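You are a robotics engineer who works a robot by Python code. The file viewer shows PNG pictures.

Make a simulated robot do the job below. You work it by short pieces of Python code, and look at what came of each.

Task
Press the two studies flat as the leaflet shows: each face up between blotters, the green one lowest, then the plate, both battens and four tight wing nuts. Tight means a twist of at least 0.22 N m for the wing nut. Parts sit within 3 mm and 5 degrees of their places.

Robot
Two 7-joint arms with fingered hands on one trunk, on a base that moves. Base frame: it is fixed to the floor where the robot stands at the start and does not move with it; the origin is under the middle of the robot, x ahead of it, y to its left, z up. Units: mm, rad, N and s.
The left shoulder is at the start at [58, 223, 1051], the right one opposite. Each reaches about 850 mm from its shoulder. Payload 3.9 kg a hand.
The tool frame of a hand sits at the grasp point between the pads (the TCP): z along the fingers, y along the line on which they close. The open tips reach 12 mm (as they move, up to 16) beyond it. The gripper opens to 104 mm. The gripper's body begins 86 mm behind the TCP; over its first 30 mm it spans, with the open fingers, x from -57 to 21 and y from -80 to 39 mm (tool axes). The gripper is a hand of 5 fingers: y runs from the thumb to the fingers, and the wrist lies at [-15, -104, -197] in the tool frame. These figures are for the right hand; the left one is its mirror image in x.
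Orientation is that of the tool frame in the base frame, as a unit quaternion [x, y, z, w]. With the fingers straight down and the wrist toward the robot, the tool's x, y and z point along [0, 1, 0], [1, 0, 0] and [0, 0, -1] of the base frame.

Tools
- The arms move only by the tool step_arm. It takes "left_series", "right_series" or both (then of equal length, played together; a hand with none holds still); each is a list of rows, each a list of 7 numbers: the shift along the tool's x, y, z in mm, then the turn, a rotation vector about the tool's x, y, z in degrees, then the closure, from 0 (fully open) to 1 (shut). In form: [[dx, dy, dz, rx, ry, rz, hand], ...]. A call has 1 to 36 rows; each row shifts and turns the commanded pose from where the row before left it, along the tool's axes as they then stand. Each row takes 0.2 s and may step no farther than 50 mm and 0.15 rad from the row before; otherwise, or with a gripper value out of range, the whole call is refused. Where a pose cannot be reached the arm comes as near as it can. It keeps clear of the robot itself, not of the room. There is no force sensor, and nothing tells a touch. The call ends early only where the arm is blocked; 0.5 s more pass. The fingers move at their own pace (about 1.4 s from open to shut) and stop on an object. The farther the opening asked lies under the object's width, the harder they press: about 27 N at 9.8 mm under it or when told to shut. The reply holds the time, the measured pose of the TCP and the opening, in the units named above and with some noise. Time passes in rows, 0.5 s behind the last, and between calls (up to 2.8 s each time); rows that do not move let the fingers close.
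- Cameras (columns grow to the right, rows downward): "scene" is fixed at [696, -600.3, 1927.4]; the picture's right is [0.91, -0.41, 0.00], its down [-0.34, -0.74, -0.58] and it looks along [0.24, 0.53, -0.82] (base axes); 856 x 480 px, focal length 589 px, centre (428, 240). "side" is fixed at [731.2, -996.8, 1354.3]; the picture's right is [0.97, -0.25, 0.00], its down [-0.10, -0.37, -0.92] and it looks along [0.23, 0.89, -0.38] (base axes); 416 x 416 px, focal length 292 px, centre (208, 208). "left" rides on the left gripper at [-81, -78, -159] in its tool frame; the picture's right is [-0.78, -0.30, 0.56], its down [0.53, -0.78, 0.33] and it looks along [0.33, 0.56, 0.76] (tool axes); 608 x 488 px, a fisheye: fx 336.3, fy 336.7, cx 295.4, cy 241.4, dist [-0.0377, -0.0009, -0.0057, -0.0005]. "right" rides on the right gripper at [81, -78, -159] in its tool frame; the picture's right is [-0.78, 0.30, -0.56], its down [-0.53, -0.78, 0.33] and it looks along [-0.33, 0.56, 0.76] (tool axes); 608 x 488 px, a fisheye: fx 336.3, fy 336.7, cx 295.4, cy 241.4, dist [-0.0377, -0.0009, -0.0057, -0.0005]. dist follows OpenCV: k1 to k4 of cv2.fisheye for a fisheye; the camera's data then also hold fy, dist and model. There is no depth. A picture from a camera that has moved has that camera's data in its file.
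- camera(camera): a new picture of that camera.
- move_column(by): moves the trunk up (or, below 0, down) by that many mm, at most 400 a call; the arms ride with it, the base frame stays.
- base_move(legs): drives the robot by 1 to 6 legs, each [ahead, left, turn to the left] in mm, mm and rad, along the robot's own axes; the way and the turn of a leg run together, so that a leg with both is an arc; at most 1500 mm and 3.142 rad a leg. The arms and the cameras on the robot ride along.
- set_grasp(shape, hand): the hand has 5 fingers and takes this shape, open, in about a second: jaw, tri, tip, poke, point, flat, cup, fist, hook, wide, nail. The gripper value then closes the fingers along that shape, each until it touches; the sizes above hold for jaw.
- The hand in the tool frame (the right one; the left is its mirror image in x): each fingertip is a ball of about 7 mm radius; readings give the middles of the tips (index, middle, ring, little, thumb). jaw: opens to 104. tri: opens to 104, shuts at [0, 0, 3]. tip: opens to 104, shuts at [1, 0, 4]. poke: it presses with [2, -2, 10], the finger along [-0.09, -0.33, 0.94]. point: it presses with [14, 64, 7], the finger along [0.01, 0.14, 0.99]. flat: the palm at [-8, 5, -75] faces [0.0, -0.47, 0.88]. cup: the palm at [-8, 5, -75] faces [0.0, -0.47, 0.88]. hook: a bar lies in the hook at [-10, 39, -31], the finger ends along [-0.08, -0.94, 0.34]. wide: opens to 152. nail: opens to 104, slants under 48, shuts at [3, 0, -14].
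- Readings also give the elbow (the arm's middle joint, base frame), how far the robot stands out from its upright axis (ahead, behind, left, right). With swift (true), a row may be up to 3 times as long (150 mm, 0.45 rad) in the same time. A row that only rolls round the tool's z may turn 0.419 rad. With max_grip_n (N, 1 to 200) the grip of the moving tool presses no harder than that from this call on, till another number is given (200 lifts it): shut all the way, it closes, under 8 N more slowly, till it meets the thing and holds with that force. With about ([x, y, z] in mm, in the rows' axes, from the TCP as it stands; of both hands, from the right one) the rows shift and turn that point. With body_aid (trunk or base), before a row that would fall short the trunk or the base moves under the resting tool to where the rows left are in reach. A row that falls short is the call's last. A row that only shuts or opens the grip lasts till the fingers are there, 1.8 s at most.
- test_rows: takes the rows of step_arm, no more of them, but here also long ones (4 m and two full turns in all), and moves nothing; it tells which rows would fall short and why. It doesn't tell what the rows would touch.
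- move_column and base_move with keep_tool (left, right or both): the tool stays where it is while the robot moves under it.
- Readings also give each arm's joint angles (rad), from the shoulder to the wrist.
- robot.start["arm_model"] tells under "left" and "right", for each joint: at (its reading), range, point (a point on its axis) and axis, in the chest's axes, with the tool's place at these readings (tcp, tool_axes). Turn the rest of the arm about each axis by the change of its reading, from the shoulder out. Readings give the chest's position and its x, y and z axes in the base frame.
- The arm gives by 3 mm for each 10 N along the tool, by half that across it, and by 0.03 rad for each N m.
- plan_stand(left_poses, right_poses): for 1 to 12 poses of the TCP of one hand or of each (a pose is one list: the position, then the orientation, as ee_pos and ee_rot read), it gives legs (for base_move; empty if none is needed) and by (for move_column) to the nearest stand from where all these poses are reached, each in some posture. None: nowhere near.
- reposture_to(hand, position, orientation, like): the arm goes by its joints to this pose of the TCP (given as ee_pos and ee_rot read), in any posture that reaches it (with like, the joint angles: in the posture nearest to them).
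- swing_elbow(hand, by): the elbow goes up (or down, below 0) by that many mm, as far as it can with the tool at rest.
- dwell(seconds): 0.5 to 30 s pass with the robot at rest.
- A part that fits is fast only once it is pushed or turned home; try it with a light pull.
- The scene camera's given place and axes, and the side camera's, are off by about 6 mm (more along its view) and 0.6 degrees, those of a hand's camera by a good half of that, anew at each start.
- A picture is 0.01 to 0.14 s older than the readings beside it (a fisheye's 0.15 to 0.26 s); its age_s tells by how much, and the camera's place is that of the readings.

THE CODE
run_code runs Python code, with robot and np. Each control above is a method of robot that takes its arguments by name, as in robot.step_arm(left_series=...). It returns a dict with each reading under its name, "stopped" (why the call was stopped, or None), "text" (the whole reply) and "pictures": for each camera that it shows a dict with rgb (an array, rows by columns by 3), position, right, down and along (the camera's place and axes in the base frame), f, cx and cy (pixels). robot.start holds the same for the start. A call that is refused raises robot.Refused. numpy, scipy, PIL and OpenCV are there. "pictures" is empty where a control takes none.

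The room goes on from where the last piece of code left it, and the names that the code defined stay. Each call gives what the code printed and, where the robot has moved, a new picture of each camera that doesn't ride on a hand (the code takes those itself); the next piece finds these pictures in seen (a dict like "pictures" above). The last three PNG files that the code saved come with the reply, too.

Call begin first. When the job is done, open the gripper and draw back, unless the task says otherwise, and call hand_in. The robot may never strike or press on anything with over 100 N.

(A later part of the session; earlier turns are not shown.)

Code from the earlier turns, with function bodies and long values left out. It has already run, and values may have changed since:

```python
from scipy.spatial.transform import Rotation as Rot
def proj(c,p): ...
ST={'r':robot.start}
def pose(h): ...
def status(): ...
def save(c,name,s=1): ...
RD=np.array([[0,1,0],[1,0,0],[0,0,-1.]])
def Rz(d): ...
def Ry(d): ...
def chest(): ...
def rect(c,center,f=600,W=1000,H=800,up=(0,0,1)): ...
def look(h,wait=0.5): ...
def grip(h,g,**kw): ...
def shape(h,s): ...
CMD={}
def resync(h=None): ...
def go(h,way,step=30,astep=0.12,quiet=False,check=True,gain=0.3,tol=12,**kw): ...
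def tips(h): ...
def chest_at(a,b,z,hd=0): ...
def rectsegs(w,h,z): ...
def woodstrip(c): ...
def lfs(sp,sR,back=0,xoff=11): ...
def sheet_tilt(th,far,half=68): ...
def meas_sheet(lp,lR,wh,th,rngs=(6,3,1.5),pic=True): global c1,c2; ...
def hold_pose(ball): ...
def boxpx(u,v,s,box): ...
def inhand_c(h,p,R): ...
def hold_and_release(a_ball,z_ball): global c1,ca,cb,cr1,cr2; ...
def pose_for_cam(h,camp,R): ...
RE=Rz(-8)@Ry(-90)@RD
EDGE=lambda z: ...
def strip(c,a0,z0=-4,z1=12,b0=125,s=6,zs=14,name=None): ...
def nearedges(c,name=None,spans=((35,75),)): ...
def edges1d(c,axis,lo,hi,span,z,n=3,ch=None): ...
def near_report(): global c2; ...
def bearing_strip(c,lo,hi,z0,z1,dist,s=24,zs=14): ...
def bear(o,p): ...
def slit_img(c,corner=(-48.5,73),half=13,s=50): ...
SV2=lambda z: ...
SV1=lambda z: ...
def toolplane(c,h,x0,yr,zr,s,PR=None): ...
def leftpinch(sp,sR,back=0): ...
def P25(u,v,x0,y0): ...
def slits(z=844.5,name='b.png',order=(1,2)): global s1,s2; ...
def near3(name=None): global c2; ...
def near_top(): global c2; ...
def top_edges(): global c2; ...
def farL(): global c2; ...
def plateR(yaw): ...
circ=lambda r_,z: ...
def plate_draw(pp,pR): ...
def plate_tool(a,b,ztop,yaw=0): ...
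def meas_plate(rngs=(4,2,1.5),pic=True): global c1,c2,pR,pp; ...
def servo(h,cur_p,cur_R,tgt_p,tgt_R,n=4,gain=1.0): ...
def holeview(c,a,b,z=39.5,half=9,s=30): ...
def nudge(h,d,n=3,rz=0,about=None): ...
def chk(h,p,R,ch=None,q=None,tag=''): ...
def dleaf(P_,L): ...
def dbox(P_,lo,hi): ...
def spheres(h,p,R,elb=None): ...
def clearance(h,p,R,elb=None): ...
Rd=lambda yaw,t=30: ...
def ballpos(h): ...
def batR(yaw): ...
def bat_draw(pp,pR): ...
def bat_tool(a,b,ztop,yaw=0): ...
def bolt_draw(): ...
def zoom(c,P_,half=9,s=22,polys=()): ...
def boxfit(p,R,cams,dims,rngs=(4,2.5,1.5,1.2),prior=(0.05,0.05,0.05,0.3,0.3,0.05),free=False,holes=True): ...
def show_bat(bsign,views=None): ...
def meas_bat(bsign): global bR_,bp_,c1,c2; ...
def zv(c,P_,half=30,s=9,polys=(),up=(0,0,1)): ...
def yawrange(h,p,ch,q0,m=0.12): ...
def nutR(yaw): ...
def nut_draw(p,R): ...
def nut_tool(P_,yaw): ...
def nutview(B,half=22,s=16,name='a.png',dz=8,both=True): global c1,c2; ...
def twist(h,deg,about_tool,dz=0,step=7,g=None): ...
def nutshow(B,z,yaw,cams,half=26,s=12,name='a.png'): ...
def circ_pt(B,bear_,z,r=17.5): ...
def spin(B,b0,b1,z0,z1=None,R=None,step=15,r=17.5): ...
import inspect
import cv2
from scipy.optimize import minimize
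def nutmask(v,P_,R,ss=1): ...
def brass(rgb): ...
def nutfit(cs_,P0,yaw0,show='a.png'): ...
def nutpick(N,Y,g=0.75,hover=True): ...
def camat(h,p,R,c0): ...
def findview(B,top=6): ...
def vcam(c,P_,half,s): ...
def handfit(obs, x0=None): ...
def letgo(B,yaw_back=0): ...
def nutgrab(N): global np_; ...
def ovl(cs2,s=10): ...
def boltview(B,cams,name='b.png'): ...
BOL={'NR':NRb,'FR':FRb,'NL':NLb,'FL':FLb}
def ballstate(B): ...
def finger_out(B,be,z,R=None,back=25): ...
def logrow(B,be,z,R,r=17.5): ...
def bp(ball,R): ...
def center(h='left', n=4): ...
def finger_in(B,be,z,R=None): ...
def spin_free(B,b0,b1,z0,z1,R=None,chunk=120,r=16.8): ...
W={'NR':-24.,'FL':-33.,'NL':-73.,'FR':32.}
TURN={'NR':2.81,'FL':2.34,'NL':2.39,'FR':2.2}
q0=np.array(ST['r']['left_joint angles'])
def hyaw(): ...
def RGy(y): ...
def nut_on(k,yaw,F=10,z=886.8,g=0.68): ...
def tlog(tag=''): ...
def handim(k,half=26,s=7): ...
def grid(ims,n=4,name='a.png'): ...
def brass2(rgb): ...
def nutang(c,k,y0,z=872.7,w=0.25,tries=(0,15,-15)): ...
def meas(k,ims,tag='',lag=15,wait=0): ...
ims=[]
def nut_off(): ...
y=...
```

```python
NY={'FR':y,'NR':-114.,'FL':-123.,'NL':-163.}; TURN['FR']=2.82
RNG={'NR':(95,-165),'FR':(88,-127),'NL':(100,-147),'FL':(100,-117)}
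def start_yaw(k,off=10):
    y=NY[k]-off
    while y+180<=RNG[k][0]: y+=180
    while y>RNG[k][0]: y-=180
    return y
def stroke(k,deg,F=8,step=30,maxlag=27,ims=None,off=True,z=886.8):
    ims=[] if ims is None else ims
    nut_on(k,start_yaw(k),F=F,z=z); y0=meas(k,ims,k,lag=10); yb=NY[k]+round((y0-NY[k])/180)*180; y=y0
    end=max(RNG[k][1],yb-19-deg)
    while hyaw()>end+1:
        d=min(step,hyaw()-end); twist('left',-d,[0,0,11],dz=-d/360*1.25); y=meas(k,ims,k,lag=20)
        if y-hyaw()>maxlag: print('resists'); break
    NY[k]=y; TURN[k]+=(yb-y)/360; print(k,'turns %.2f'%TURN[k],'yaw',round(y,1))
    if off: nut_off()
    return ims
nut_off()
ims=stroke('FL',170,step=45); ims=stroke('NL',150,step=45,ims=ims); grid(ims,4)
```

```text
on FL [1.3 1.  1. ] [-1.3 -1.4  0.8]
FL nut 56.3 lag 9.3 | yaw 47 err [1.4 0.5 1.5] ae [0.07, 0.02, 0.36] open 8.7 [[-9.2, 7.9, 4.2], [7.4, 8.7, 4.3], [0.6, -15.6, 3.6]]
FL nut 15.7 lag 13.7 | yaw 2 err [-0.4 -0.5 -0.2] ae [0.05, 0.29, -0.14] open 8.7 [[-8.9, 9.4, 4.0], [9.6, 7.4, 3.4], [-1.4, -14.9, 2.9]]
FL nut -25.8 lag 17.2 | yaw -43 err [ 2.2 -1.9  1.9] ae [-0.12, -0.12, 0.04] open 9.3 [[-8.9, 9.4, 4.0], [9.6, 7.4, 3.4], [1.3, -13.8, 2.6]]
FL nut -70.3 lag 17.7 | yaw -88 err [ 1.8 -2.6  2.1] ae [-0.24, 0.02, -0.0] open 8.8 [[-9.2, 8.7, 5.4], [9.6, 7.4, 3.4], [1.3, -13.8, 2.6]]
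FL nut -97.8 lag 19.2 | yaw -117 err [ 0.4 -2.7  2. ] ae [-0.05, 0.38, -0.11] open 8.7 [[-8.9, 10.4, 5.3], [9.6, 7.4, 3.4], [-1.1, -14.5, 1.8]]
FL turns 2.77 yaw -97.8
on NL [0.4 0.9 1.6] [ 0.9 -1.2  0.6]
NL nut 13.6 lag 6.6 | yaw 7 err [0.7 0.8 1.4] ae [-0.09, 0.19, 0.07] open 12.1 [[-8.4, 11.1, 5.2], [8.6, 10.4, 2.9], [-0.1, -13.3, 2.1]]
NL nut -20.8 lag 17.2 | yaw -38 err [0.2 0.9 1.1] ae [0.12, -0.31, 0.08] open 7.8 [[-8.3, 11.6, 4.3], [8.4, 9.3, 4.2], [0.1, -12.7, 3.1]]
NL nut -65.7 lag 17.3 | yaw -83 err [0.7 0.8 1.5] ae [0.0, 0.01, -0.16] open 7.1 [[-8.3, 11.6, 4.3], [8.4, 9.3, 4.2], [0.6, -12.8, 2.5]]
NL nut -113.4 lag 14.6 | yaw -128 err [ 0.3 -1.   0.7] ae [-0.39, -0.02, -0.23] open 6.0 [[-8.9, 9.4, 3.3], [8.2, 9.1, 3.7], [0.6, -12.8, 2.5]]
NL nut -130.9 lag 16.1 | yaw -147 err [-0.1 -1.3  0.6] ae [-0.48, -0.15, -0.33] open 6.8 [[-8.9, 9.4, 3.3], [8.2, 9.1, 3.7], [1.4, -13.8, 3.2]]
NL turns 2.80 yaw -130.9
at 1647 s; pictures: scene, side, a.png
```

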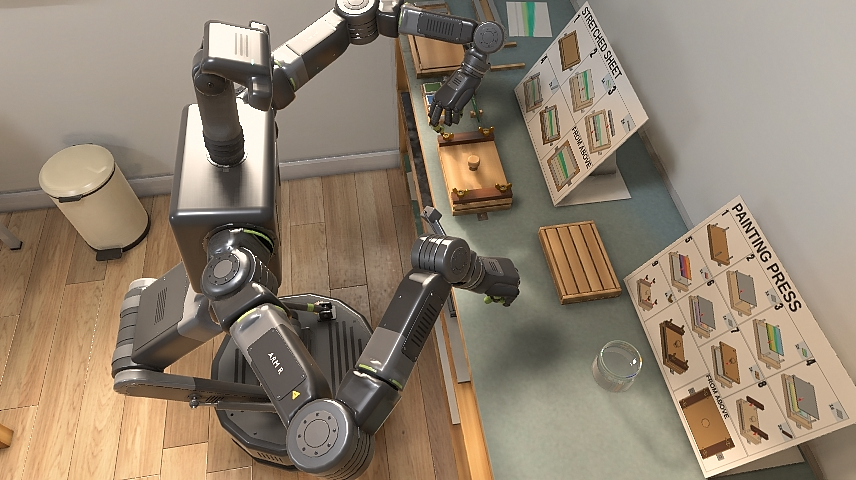

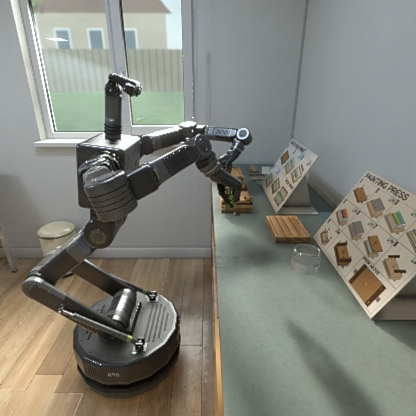

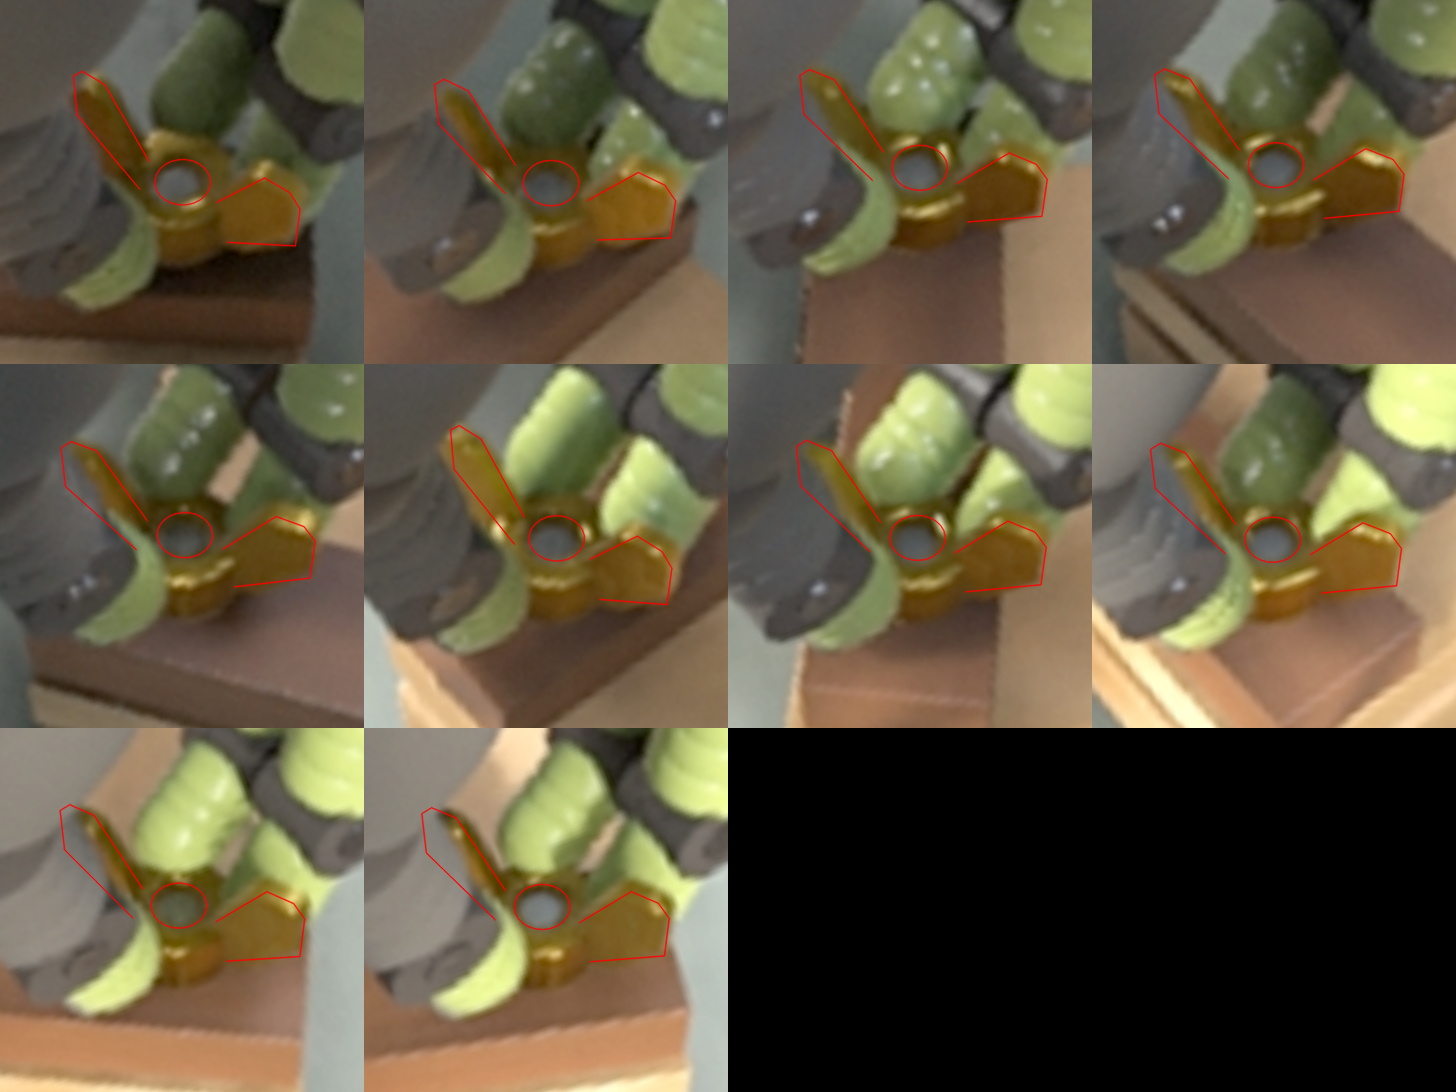

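```python
ims=stroke('NR',180,step=20); grid(ims,4)
```

```text
on NR [-0.1 -1.9  0.2] [-0.6  0.7  0.2]
NR nut 60.6 lag 4.6 | yaw 56 err [-0.1 -1.4  0.2] ae [0.15, 0.14, 0.07] open 5.0 [[-9.7, 9.2, 5.3], [9.2, 9.3, 3.4], [-0.5, -13.0, 3.0]]
NR nut 38.6 lag 2.6 | yaw 36 err [-0.4 -0.5  0.3] ae [-0.03, -0.18, -0.29] open 5.2 [[-9.7, 9.2, 5.3], [9.2, 9.3, 3.4], [-0.5, -13.0, 3.0]]
NR nut 20.5 lag 4.5 | yaw 16 err [-0.1 -0.4  0.3] ae [-0.12, 0.09, 0.07] open 5.3 [[-9.7, 9.2, 5.3], [9.0, 9.9, 3.0], [-0.5, -13.0, 3.0]]
NR nut 2.3 lag 6.3 | yaw -4 err [ 0.  -0.4  0.8] ae [0.17, -0.04, 0.29] open 4.8 [[-9.7, 9.2, 5.3], [8.6, 8.7, 3.6], [-0.4, -14.4, 2.6]]
NR nut -16.3 lag 7.7 | yaw -24 err [ 0.3 -0.1  1.3] ae [-0.01, -0.37, -0.08] open 4.7 [[-10.3, 7.8, 5.1], [8.6, 8.7, 3.6], [-0.4, -14.4, 2.6]]
NR nut -38.4 lag 5.6 | yaw -44 err [ 0.2 -0.4  1.3] ae [-0.21, -0.19, 0.06] open 4.7 [[-10.3, 7.8, 5.1], [8.6, 8.7, 3.6], [-0.4, -14.4, 2.6]]
NR nut -59.6 lag 4.4 | yaw -64 err [ 0.  -0.7  1.4] ae [-0.14, -0.27, 0.01] open 4.7 [[-10.3, 7.8, 5.1], [8.6, 8.7, 3.6], [-0.4, -14.4, 2.6]]
NR nut -75.3 lag 8.7 | yaw -84 err [-0.2 -0.8  2. ] ae [-0.15, 0.2, -0.08] open 4.1 [[-10.3, 7.8, 5.1], [8.2, 10.4, 4.1], [0.8, -13.1, 2.9]]
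NR nut -96.6 lag 7.4 | yaw -104 err [ 0.8 -1.9  2.5] ae [-0.26, -0.26, 0.14] open 3.9 [[-10.3, 7.8, 5.1], [7.7, 9.9, 4.1], [-0.7, -13.5, 2.5]]
NR nut -114.9 lag 9.1 | yaw -124 err [ 0.5 -1.9  2.8] ae [-0.28, -0.23, 0.18] open 3.9 [[-10.3, 7.8, 5.1], [7.7, 9.9, 4.1], [-0.7, -13.5, 2.5]]
NR nut -123.4 lag 9.6 | yaw -133 err [ 0.3 -2.   2.9] ae [-0.46, -0.16, 0.11] open 3.9 [[-10.3, 7.8, 5.1], [7.7, 9.9, 4.1], [-0.7, -13.5, 2.5]]
NR turns 3.34 yaw -123.4
at 1674 s; pictures: scene, side, a.png
```

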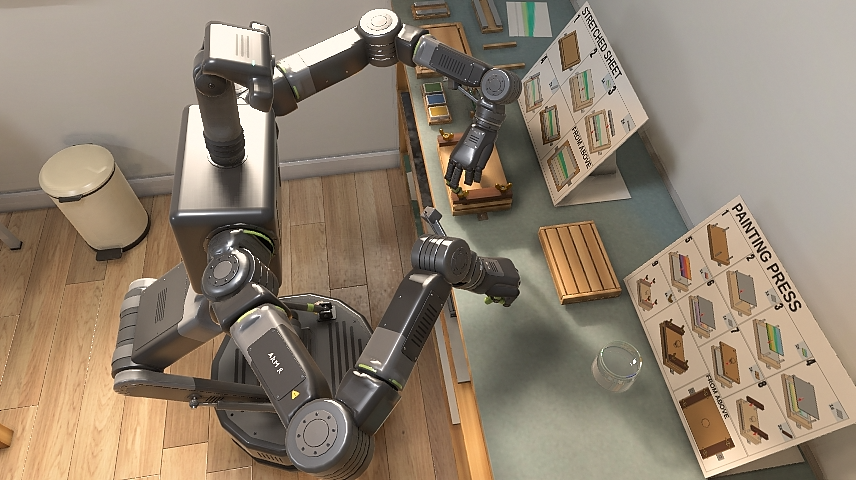

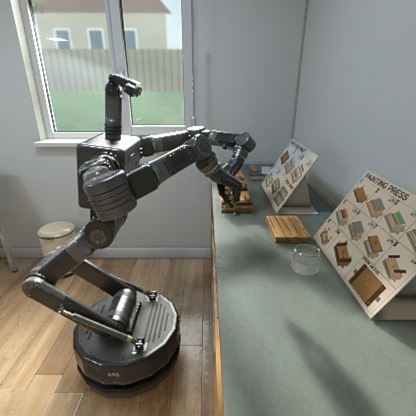

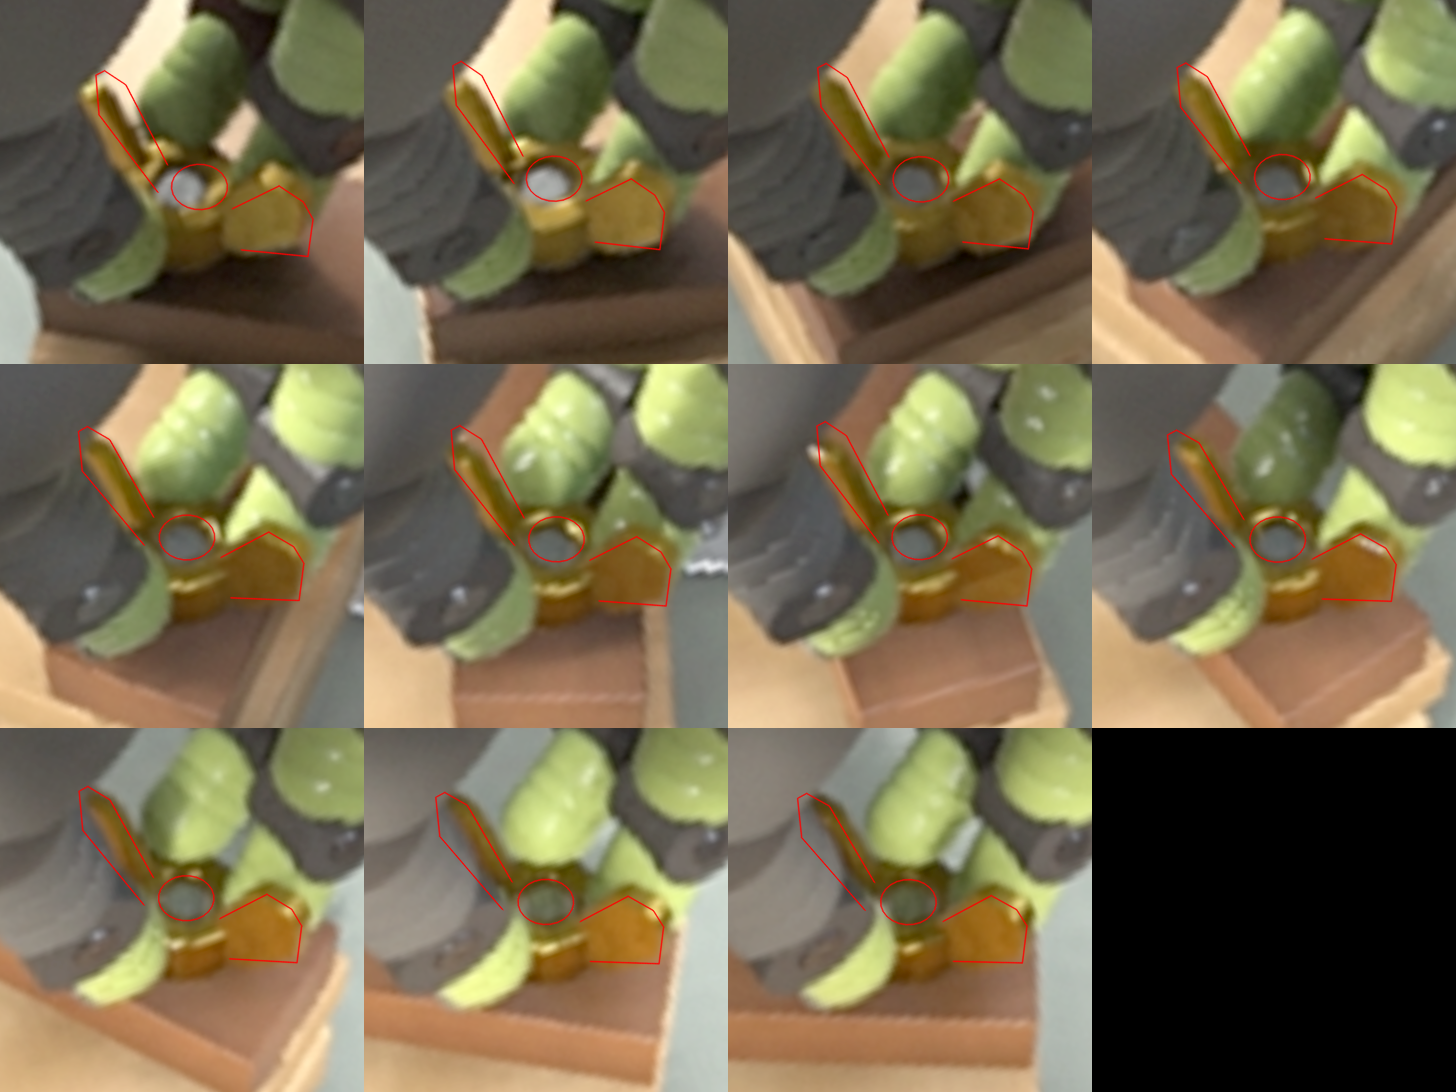

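```python
ims=stroke('FL',180,step=30,z=886); ims=stroke('FR',180,step=30,ims=ims,z=886); ims=stroke('NL',180,step=30,ims=ims,z=886); grid([cv2.resize(i,(240,240)) for i in ims],6)
```

```text
on FL [ 1.2  0.5 -0.9] [-0.8  0.1  2.2]
FL nut 79.8 lag 7.7 | yaw 72 err [ 1.  -1.5 -0.4] ae [-0.07, -0.15, 0.04] open 4.8 [[-8.9, 10.3, 5.2], [9.3, 10.7, 4.6], [-0.2, -13.0, 4.0]]
FL nut 57.5 lag 15.3 | yaw 42 err [-0.2 -0.2 -0.1] ae [0.02, -0.27, 0.09] open 4.4 [[-8.8, 10.7, 4.3], [8.5, 9.0, 3.2], [-0.7, -13.6, 4.1]]
FL nut 22.0 lag 9.8 | yaw 12 err [-0.3  0.1 -0.3] ae [-0.01, 0.21, -0.07] open 6.3 [[-9.1, 10.2, 4.0], [8.5, 9.0, 3.2], [0.0, -12.9, 2.3]]
FL nut -2.7 lag 15.1 | yaw -18 err [-0.5  0.6  0.2] ae [-0.15, -0.1, 0.31] open 6.3 [[-9.1, 10.2, 4.0], [8.5, 9.0, 3.2], [0.0, -12.9, 2.3]]
FL nut -37.4 lag 10.5 | yaw -48 err [-0.4  0.8  0.3] ae [0.08, -0.21, 0.11] open 6.4 [[-9.1, 10.2, 4.0], [7.5, 10.7, 4.1], [1.0, -12.3, 2.8]]
FL nut -64.7 lag 13.1 | yaw -78 err [ 0.4 -0.3 -0.9] ae [0.05, -0.15, -0.05] open 7.3 [[-9.1, 10.2, 4.0], [8.9, 10.2, 3.6], [1.0, -12.3, 2.8]]
FL nut -97.0 lag 10.8 | yaw -108 err [ 0.5 -0.4 -0.6] ae [-0.29, -0.31, -0.21] open 6.4 [[-9.1, 10.2, 4.0], [8.9, 10.2, 3.6], [1.0, -12.3, 2.8]]
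FL nut -106.1 lag 10.7 | yaw -117 err [ 0.5 -0.5 -0.3] ae [-0.23, -0.28, 0.35] open 6.0 [[-9.1, 10.2, 4.0], [8.9, 10.2, 3.6], [1.2, -13.3, 2.8]]
FL turns 3.29 yaw -106.1
on FR [ 0.6 -0.6 -1.5] [ 0.8 -0.1  0.5]
FR nut 80.1 lag 7.5 | yaw 73 err [ 1.7 -2.2 -0. ] ae [0.16, -0.15, -0.13] open 8.9 [[-9.5, 10.8, 4.6], [8.7, 11.0, 3.9], [-0.8, -13.3, 3.3]]
FR nut 55.4 lag 12.8 | yaw 43 err [-0.2 -1.2  0.9] ae [-0.17, -0.1, 0.14] open 9.0 [[-8.6, 10.0, 4.4], [10.3, 8.6, 2.8], [-0.5, -14.0, 3.0]]
FR nut 29.7 lag 17.1 | yaw 13 err [-0.7  0.4  0.1] ae [-0.18, 0.17, 0.15] open 8.3 [[-8.7, 10.6, 4.2], [9.4, 9.1, 3.6], [1.1, -12.7, 3.2]]
FR nut -1.4 lag 16.1 | yaw -17 err [-0.5  0.3  0. ] ae [0.08, -0.34, 0.3] open 9.1 [[-8.7, 10.6, 4.2], [9.0, 9.6, 4.4], [1.1, -12.7, 3.2]]
FR nut -30.8 lag 16.6 | yaw -47 err [-0.2 -0.1 -0.1] ae [-0.44, -0.22, 0.27] open 8.9 [[-8.5, 10.0, 4.3], [9.0, 8.4, 3.0], [1.0, -13.2, 3.3]]
FR nut -61.4 lag 16.0 | yaw -77 err [ 0.7 -1.4  0.9] ae [-0.4, -0.25, -0.01] open 8.5 [[-8.5, 10.0, 4.3], [9.0, 8.4, 3.0], [0.8, -14.2, 3.5]]
FR nut -90.6 lag 16.8 | yaw -107 err [-0.3 -1.6  0.9] ae [-0.28, -0.3, 0.1] open 8.5 [[-9.0, 9.2, 3.1], [9.9, 7.8, 2.3], [-0.1, -14.0, 2.8]]
FR nut -99.8 lag 16.6 | yaw -116 err [-0.5 -1.7  1.1] ae [-0.55, -0.02, 0.29] open 8.6 [[-9.0, 9.2, 3.1], [9.9, 7.8, 2.3], [-0.1, -14.0, 2.8]]
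FR turns 3.33 yaw -99.8
on NL [-0.6 -1.  -1.7] [-0.7 -0.6  0.4]
NL nut 50.3 lag 11.2 | yaw 39 err [-0.3 -0.4 -0.9] ae [0.19, 0.2, -0.02] open 14.4 [[-8.9, 12.3, 5.0], [8.6, 11.3, 3.6], [-0.1, -18.4, 2.4]]
NL nut 24.0 lag 14.9 | yaw 9 err [ 0.7  0.3 -0.2] ae [0.42, -0.04, 0.32] open 11.0 [[-8.7, 9.4, 4.4], [8.2, 9.8, 2.7], [-0.8, -14.2, 2.1]]
NL nut -4.5 lag 16.4 | yaw -21 err [0.7 0.  0. ] ae [0.2, -0.28, 0.25] open 11.9 [[-8.7, 9.4, 4.4], [8.2, 9.8, 2.7], [-0.2, -14.0, 2.7]]
NL nut -37.1 lag 13.8 | yaw -51 err [ 0.1 -0.8  0.8] ae [-0.0, -0.29, 0.23] open 11.9 [[-9.4, 8.6, 4.3], [8.2, 9.8, 2.7], [-0.2, -14.0, 2.7]]
NL nut -67.6 lag 13.3 | yaw -81 err [-0.4 -1.   0.9] ae [-0.29, -0.26, 0.15] open 11.4 [[-9.4, 8.6, 4.3], [8.2, 9.8, 2.7], [0.3, -15.6, 2.6]]
NL nut -96.4 lag 14.5 | yaw -111 err [-0.5 -1.2  0.9] ae [-0.05, 0.22, -0.26] open 12.3 [[-9.4, 8.6, 4.3], [8.2, 9.8, 2.7], [-0.9, -14.7, 1.8]]
NL nut -126.6 lag 14.3 | yaw -141 err [-1.2 -0.6  0. ] ae [-0.0, -0.01, 0.23] open 12.2 [[-9.4, 8.6, 4.3], [8.2, 9.8, 2.7], [-0.2, -14.9, 1.7]]
NL nut -131.1 lag 15.9 | yaw -147 err [-1.2 -1.4  0.4] ae [0.12, 0.12, 0.17] open 9.7 [[-9.4, 8.6, 4.3], [8.6, 8.5, 4.4], [-0.2, -14.7, 1.5]]
NL turns 3.30 yaw -131.1
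at 1744 s; pictures: scene, side, a.png
```

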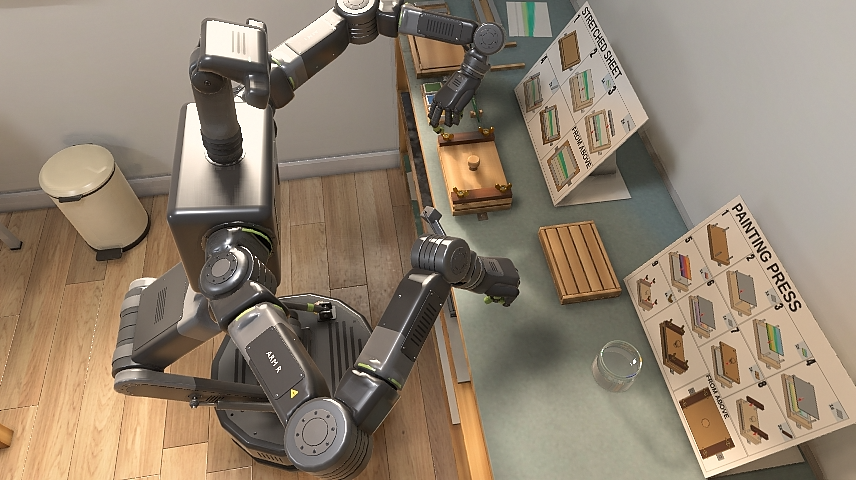

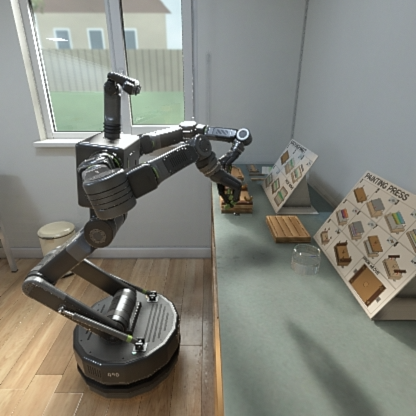

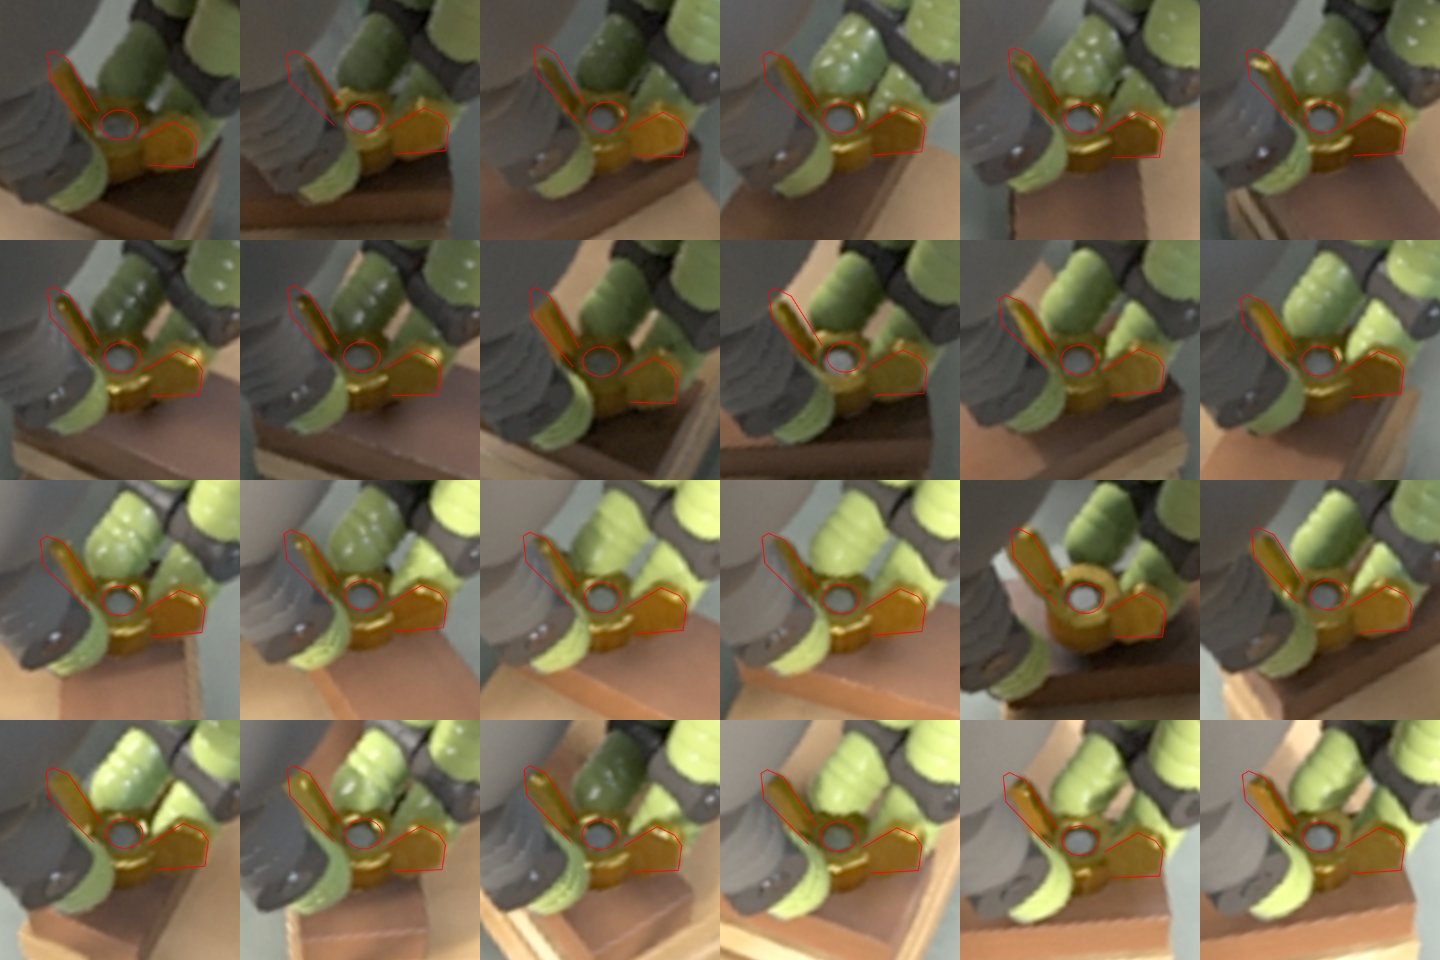

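```python
ims=stroke('NR',180,step=15,maxlag=24,z=886.3); grid([cv2.resize(i,(280,280)) for i in ims],5)
```

```text
on NR [-0.4 -2.   1.5] [-0.  -0.3 -0. ]
NR nut 49.5 lag 2.9 | yaw 47 err [-1.8 -1.5  1.3] ae [-0.31, -0.11, 0.12] open 7.5 [[-9.0, 10.9, 4.5], [9.2, 11.5, 3.8], [0.3, -11.0, 3.3]]
NR nut 42.5 lag 10.9 | yaw 32 err [-0.3 -1.   1.4] ae [0.09, 0.07, 0.21] open 7.9 [[-9.0, 10.9, 4.5], [9.0, 11.3, 3.4], [-0.1, -13.0, 3.3]]
NR nut 25.6 lag 9.0 | yaw 17 err [-0.8 -0.7  1.7] ae [0.07, -0.02, 0.32] open 5.9 [[-9.4, 10.6, 4.5], [8.4, 10.4, 3.6], [-0.2, -13.1, 4.4]]
NR nut 13.7 lag 12.2 | yaw 2 err [-0.9 -1.   1.3] ae [-0.2, -0.24, 0.21] open 5.8 [[-7.5, 11.1, 4.0], [8.5, 11.3, 2.5], [-0.3, -12.4, 3.3]]
NR nut -0.3 lag 13.1 | yaw -13 err [-0.8 -1.   1.3] ae [-0.03, -0.41, -0.03] open 7.5 [[-8.8, 8.8, 4.0], [8.5, 11.3, 2.5], [1.0, -13.7, 3.1]]
NR nut -18.3 lag 10.1 | yaw -28 err [0.2 0.1 1.1] ae [-0.17, 0.04, 0.2] open 7.2 [[-8.8, 8.8, 4.0], [8.8, 10.9, 4.0], [1.0, -13.7, 3.1]]
NR nut -31.2 lag 12.2 | yaw -43 err [0.5 0.2 1.2] ae [-0.53, -0.11, 0.1] open 6.9 [[-9.7, 11.0, 3.9], [8.8, 10.9, 4.0], [1.0, -13.7, 3.1]]
NR nut -48.0 lag 10.5 | yaw -58 err [-0.8  0.1  0.5] ae [0.1, 0.03, 0.1] open 7.2 [[-9.7, 11.0, 3.9], [8.8, 10.9, 4.0], [0.1, -12.2, 2.9]]
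NR nut -61.2 lag 12.2 | yaw -73 err [-0.9 -0.2  0.2] ae [-0.63, -0.28, 0.02] open 7.5 [[-7.7, 9.9, 3.9], [8.2, 11.1, 2.8], [-0.2, -12.2, 3.2]]
NR nut -75.7 lag 12.7 | yaw -88 err [-0.6 -0.2  0.7] ae [-0.35, 0.0, 0.09] open 5.3 [[-8.5, 10.0, 4.4], [9.8, 10.8, 3.7], [1.1, -13.4, 3.9]]
NR nut -93.2 lag 10.3 | yaw -103 err [-0.5 -0.2  0.2] ae [-0.38, -0.03, 0.05] open 7.5 [[-8.5, 10.0, 4.4], [9.8, 10.8, 3.7], [0.5, -12.1, 2.7]]
NR nut -105.2 lag 13.2 | yaw -118 err [-0.6 -0.1  0.2] ae [-0.31, 0.17, 0.36] open 7.8 [[-7.5, 10.3, 4.0], [8.6, 11.0, 2.8], [0.5, -12.1, 2.7]]
NR nut -117.7 lag 15.7 | yaw -133 err [-0.1 -1.3  0.6] ae [-0.33, -0.08, -0.03] open 7.8 [[-7.5, 10.3, 4.0], [8.6, 11.0, 2.8], [0.5, -12.1, 2.7]]
NR nut -126.5 lag 15.9 | yaw -142 err [-0.1 -1.4  0.8] ae [-0.42, -0.13, 0.13] open 7.7 [[-7.5, 10.3, 4.0], [9.2, 10.5, 3.3], [0.5, -12.1, 2.7]]
NR turns 3.84 yaw -126.5
at 1772 s; pictures: scene, side, a.png
```

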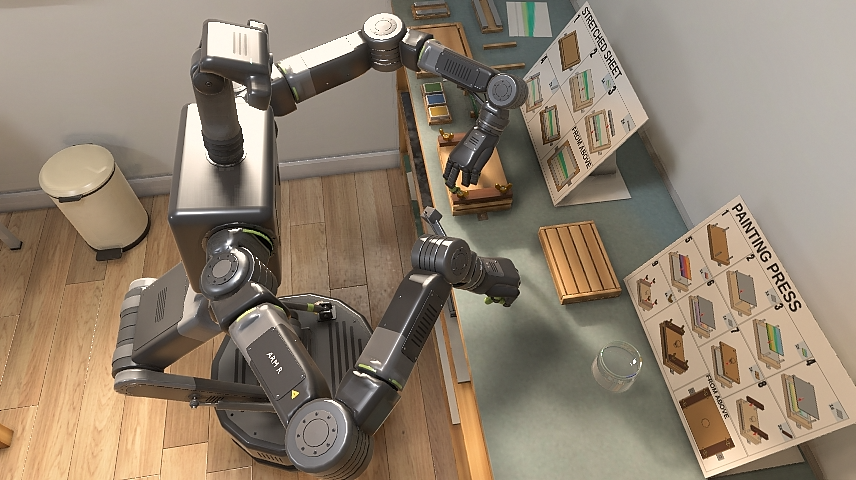

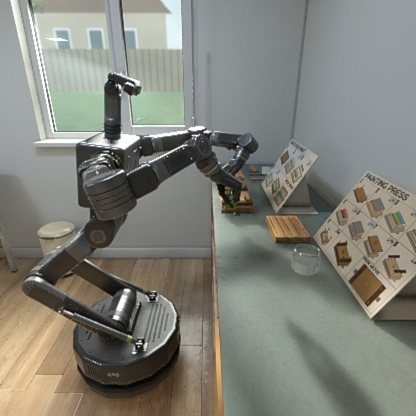

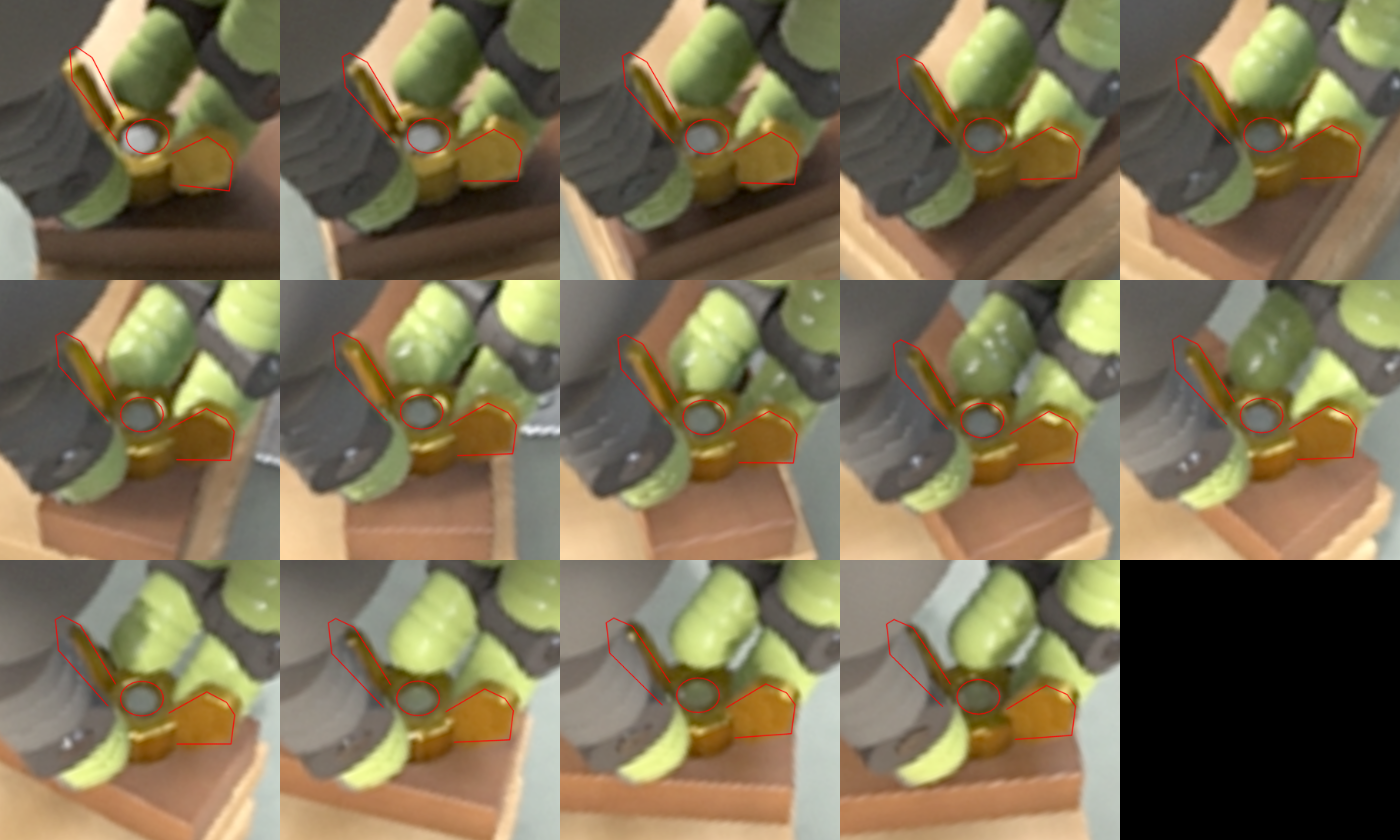

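```python
print(RE); print(SV2(844))
status()
```

```text
[[ 0.1  0.   1. ]
 [ 1.  -0.  -0.1]
 [ 0.   1.  -0. ]]
(array([1033. ,  677.7,  920.2]), array([[ 0.1,  0. ,  1. ],
       [ 1. , -0. , -0.1],
       [ 0. ,  1. , -0. ]]))
t 1772.0 robotT [553.1 379. ] hd -0.004 chest [ 561.3  377.1 1089.5] pitch 7.4 travel [-203.0, 188.0]
left [1040.4  454.4  925.2] y [-0.791, -0.611, 0.027] z [-0.018, -0.021, -1.0] open 33.6 tri q [1.81, 0.41, -1.64, 1.2, 2.35, -1.65, -1.67] elb [ 906.4  713.6 1116. ]
right [1028.   124.9  981.9] y [0.985, 0.172, -0.0] z [-0.001, 0.003, -1.0] open 0.0 tri q [1.99, 1.17, -1.57, 2.11, -1.8, 1.28, -2.33] elb [ 739.4 -139.6 1127.3]
at 1772 s; pictures: none, as the robot has not moved
```

```python
def tlog(tag=''):
    pm,Rm=pose('left'); pc,Rc=CMD['left']; t=tips('left')
    print(tag,'yaw %.0f'%hyaw(),'err',pm-pc,'az %.2f'%np.degrees(Rot.from_matrix(Rm@Rc.T).as_rotvec())[2],'open',ST['r']['left_opening'],t[[0,1,4],:2].tolist())
ims=stroke('FL',180,step=22,z=886.3,maxlag=25); ims=stroke('FR',180,step=22,ims=ims,z=886.3,maxlag=25); ims=stroke('NL',180,step=22,ims=ims,z=886.3,maxlag=25); grid([cv2.resize(i,(200,200)) for i in ims],7)
```

```text
on FL [0.1 1.  0.7] [-0.1 -0.4 -0.1]
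FL nut 72.8 lag 8.9 | yaw 64 err [0.3 1.1 0.4] az 0.34 open 7.3 [[-10.0, 9.5], [7.6, 8.9], [0.3, -14.8]]
FL nut 52.2 lag 10.3 | yaw 42 err [0.  1.2 1. ] az 0.11 open 7.5 [[-10.0, 9.5], [9.4, 7.9], [-1.7, -13.6]]
FL nut 33.1 lag 13.2 | yaw 20 err [0.5 0.8 1. ] az 0.23 open 6.8 [[-8.5, 9.1], [8.8, 8.0], [0.3, -13.8]]
FL nut 8.8 lag 10.9 | yaw -2 err [0.2 0.7 1.3] az 0.04 open 6.0 [[-8.5, 9.1], [7.4, 9.3], [0.4, -13.2]]
FL nut -11.0 lag 13.1 | yaw -24 err [0.2 0.6 1.4] az 0.02 open 6.0 [[-8.5, 9.1], [7.4, 9.3], [0.4, -13.2]]
FL nut -33.5 lag 12.6 | yaw -46 err [ 0.3 -0.1  1.2] az 0.27 open 6.7 [[-8.5, 9.1], [7.4, 9.3], [-0.1, -12.7]]
FL nut -55.6 lag 12.5 | yaw -68 err [ 0.1 -0.6  1.3] az 0.19 open 6.8 [[-8.5, 9.1], [7.4, 9.3], [1.8, -13.1]]
FL nut -77.6 lag 12.5 | yaw -90 err [ 0.8 -1.1  1.3] az 0.25 open 6.3 [[-10.7, 8.0], [7.4, 9.3], [0.7, -14.3]]
FL nut -100.8 lag 11.3 | yaw -112 err [ 0.2 -2.5  2.6] az 0.11 open 6.2 [[-10.7, 8.0], [8.4, 7.8], [0.7, -14.3]]
FL nut -104.8 lag 12.2 | yaw -117 err [ 0.7 -2.6  2.6] az 0.01 open 6.2 [[-10.7, 8.0], [8.4, 7.8], [-0.8, -13.3]]
FL turns 3.79 yaw -104.8
on FR [-0.4 -0.4 -0.1] [ 0.1 -0.3  0.7]
FR nut 77.4 lag 7.1 | yaw 70 err [-0.3 -0.5  0.4] az 0.20 open 7.0 [[-8.9, 10.4], [9.4, 10.7], [-0.9, -14.2]]
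FR nut 62.5 lag 14.3 | yaw 48 err [-0.3 -0.6  0.1] az -0.01 open 7.3 [[-8.7, 10.3], [9.9, 8.6], [-0.2, -13.0]]
FR nut 36.2 lag 10.0 | yaw 26 err [-0.  -0.9  0.1] az -0.02 open 7.0 [[-8.7, 10.3], [8.3, 9.7], [0.5, -14.0]]
FR nut 16.8 lag 12.6 | yaw 4 err [ 0.1 -0.7  0. ] az -0.17 open 6.1 [[-9.3, 9.8], [8.5, 8.3], [1.3, -13.5]]
FR nut -5.6 lag 12.2 | yaw -18 err [ 0.1 -0.7  0.1] az -0.16 open 6.0 [[-9.3, 9.8], [8.5, 8.9], [0.6, -13.2]]
FR nut -26.1 lag 13.7 | yaw -40 err [ 0.1 -0.8  0.2] az -0.12 open 5.7 [[-9.6, 9.7], [8.5, 8.9], [0.6, -13.2]]
FR nut -47.7 lag 14.1 | yaw -62 err [-0.1 -0.9  0.1] az -0.04 open 6.2 [[-9.5, 9.4], [8.5, 8.9], [0.6, -13.2]]
FR nut -69.6 lag 14.1 | yaw -84 err [ 0.2 -1.3  0. ] az -0.20 open 6.6 [[-9.5, 9.4], [7.7, 9.2], [0.6, -14.4]]
FR nut -92.1 lag 13.6 | yaw -106 err [-0.7 -1.2  0.6] az 0.23 open 6.6 [[-9.5, 9.4], [7.7, 9.2], [1.0, -14.3]]
FR nut -103.8 lag 14.9 | yaw -119 err [-1.1 -1.5  0.8] az 0.07 open 6.6 [[-7.8, 7.8], [7.7, 9.2], [-0.3, -14.0]]
FR turns 3.84 yaw -103.8
on NL [-0.2  1.  -0.7] [ 0.4 -1.8 -1.4]
NL nut 47.9 lag 9.0 | yaw 39 err [ 0.1  1.4 -0.4] az -0.15 open 9.8 [[-8.6, 12.1], [7.8, 9.4], [0.1, -14.4]]
NL nut 37.2 lag 20.2 | yaw 17 err [-0.7  0.5  0.8] az 0.28 open 6.9 [[-8.6, 12.1], [9.4, 8.9], [-1.1, -11.4]]
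NL nut 12.9 lag 18.0 | yaw -5 err [0.6 0.7 6.5] az 0.23 open 7.3 [[-8.0, 10.3], [8.9, 8.1], [1.0, -6.1]]
NL nut -12.9 lag 14.2 | yaw -27 err [ 0.5 -1.   6.3] az 0.23 open 5.9 [[-8.7, 9.2], [8.9, 8.1], [1.0, -6.1]]
NL nut -35.2 lag 13.9 | yaw -49 err [ 0.7 -1.2  6.3] az 0.06 open 5.9 [[-8.7, 9.2], [8.9, 8.1], [1.0, -6.1]]
NL nut -58.2 lag 12.9 | yaw -71 err [1.  0.1 6.2] az 0.19 open 5.9 [[-8.7, 9.2], [8.9, 8.1], [1.0, -6.1]]
NL nut -80.9 lag 12.2 | yaw -93 err [ 0.8 -0.4  6.2] az 0.12 open 5.9 [[-8.7, 9.2], [8.9, 8.1], [1.0, -6.1]]
NL nut -103.5 lag 11.6 | yaw -115 err [ 1.  -0.6  6.7] az 0.19 open 5.7 [[-8.7, 9.2], [8.9, 8.1], [1.7, -5.4]]
NL nut -125.3 lag 11.8 | yaw -137 err [ 0.3 -1.4  5.5] az 0.27 open 5.7 [[-9.2, 8.6], [8.9, 8.1], [1.3, -7.0]]
NL nut -134.0 lag 13.0 | yaw -147 err [-0.  -1.5  5.5] az 0.24 open 5.7 [[-9.2, 8.6], [9.5, 7.8], [1.3, -7.0]]
NL turns 3.81 yaw -134.0
at 1846 s; pictures: scene, side, a.png
```

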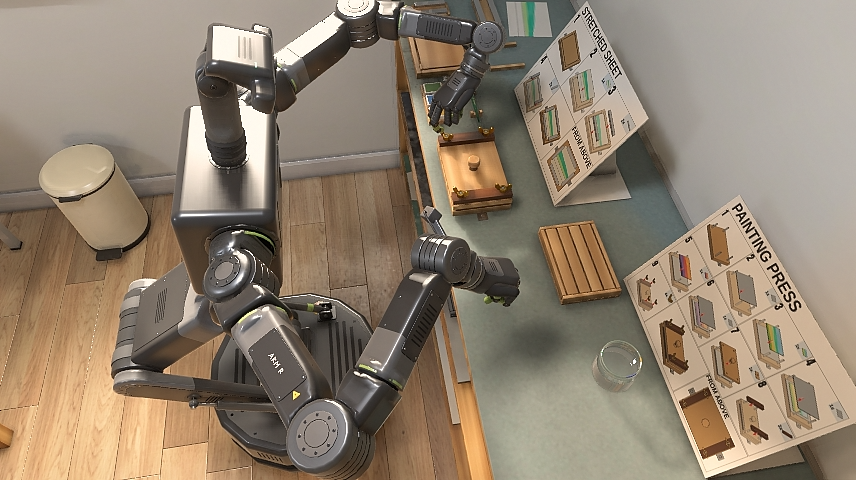

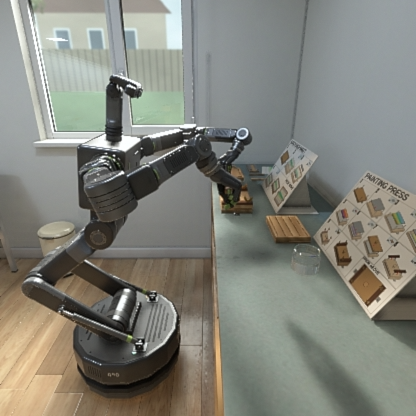

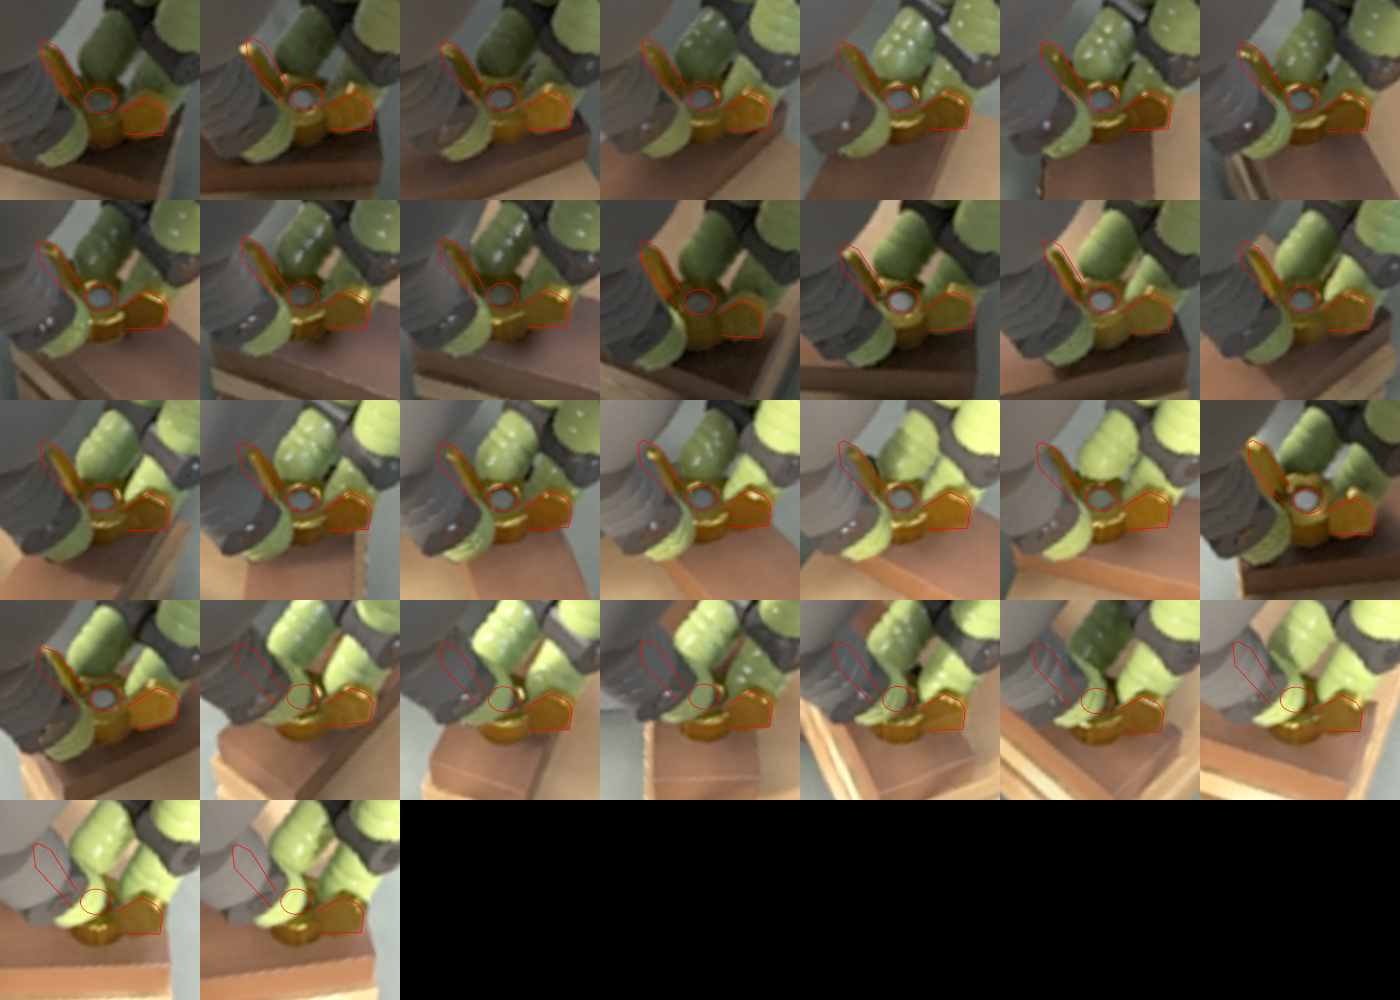

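```python
q0=np.array(ST['r']['left_joint angles'])
go('left',[([1060,640,980],Rz(-70)@RD),([1080,680,990],RD)])
for cp,R in (([880,560,884],Rz(-8)@Ry(-90)@RD),([900,600,890],Rz(-20)@Ry(-75)@RD),([900,700,886],Rz(-45)@Ry(-80)@RD),([1000,780,886],Rz(-70)@Ry(-80)@RD),([950,760,886],Rz(-60)@Ry(-70)@RD)):
    p,R=pose_for_cam('left',cp,R); c=camat('left',p,R,look('left',0)); print(cp,p,[np.round(proj(c,B-[0,0,8])).tolist() for B in BOL.values()]); chk('left',p,R); print(clearance('left',p,R))
```

```text
left at [1079.6  681.2  990.7] err [-0.4  1.2  0.7] aerr [-0.1  0.1  0.3] open 32.3
[880, 560, 884] [1045.   616.7  960.2] [[619.0, 287.0], [565.0, 325.0], [301.0, 466.0], [355.0, 441.0]]
 [0.53, 1.12, -1.03, 2.14, -1.56, -1.16, 2.25] m 0.38 elb [671. 889. 934.] wr [852. 659. 856.]
[(-20, 'wrist', 'table'), (29, 'thumbb', 'press'), (30, 'cam', 'table')]
[900, 600, 890] [1086.7  616.2  923.4] [[586.0, 221.0], [514.0, 266.0], [277.0, 421.0], [306.0, 390.0]]
 [0.7, 1.21, -1.11, 2.03, -1.48, -0.82, 2.51] m 0.48 elb [679. 902. 970.] wr [887. 705. 873.]
[(-8, 'thumbb', 'press'), (-3, 'wrist', 'table'), (3, 'palm', 'press')]
[900, 700, 886] [1073.6  638.3  934. ] [[547.0, 272.0], [474.0, 319.0], [362.0, 398.0], [306.0, 411.0]]
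 [0.88, 1.27, -1.25, 1.72, 0.92, 0.94, 0.34] m 0.79 elb [683. 909. 996.] wr [934. 799. 865.]
[(-11, 'wrist', 'table'), (14, 'thumbb', 'press'), (32, 'cam', 'table')]
[1000, 780, 886] [1131.2  650.7  934. ] [[535.0, 277.0], [454.0, 330.0], [502.0, 321.0], [342.0, 400.0]]
 [1.05, 0.89, -1.08, 0.97, 0.25, 1.37, 1.16] m 0.64 elb [781. 844. 949.] wr [1073.  855.  865.]
[(-11, 'wrist', 'table'), (32, 'cam', 'table'), (35, 'cuff', 'table')]
[950, 760, 886] [1104.6  650.4  904.4] [[509.0, 225.0], [433.0, 275.0], [418.0, 305.0], [304.0, 359.0]]
 [1.01, 1.13, -1.23, 1.35, 0.39, 1.04, 0.94] m 0.96 elb [726. 889. 981.] wr [1007.  849.  874.]
[(-2, 'wrist', 'table'), (31, 'cuff', 'table'), (33, 'cam', 'table')]
at 1851 s; pictures: scene, side
```

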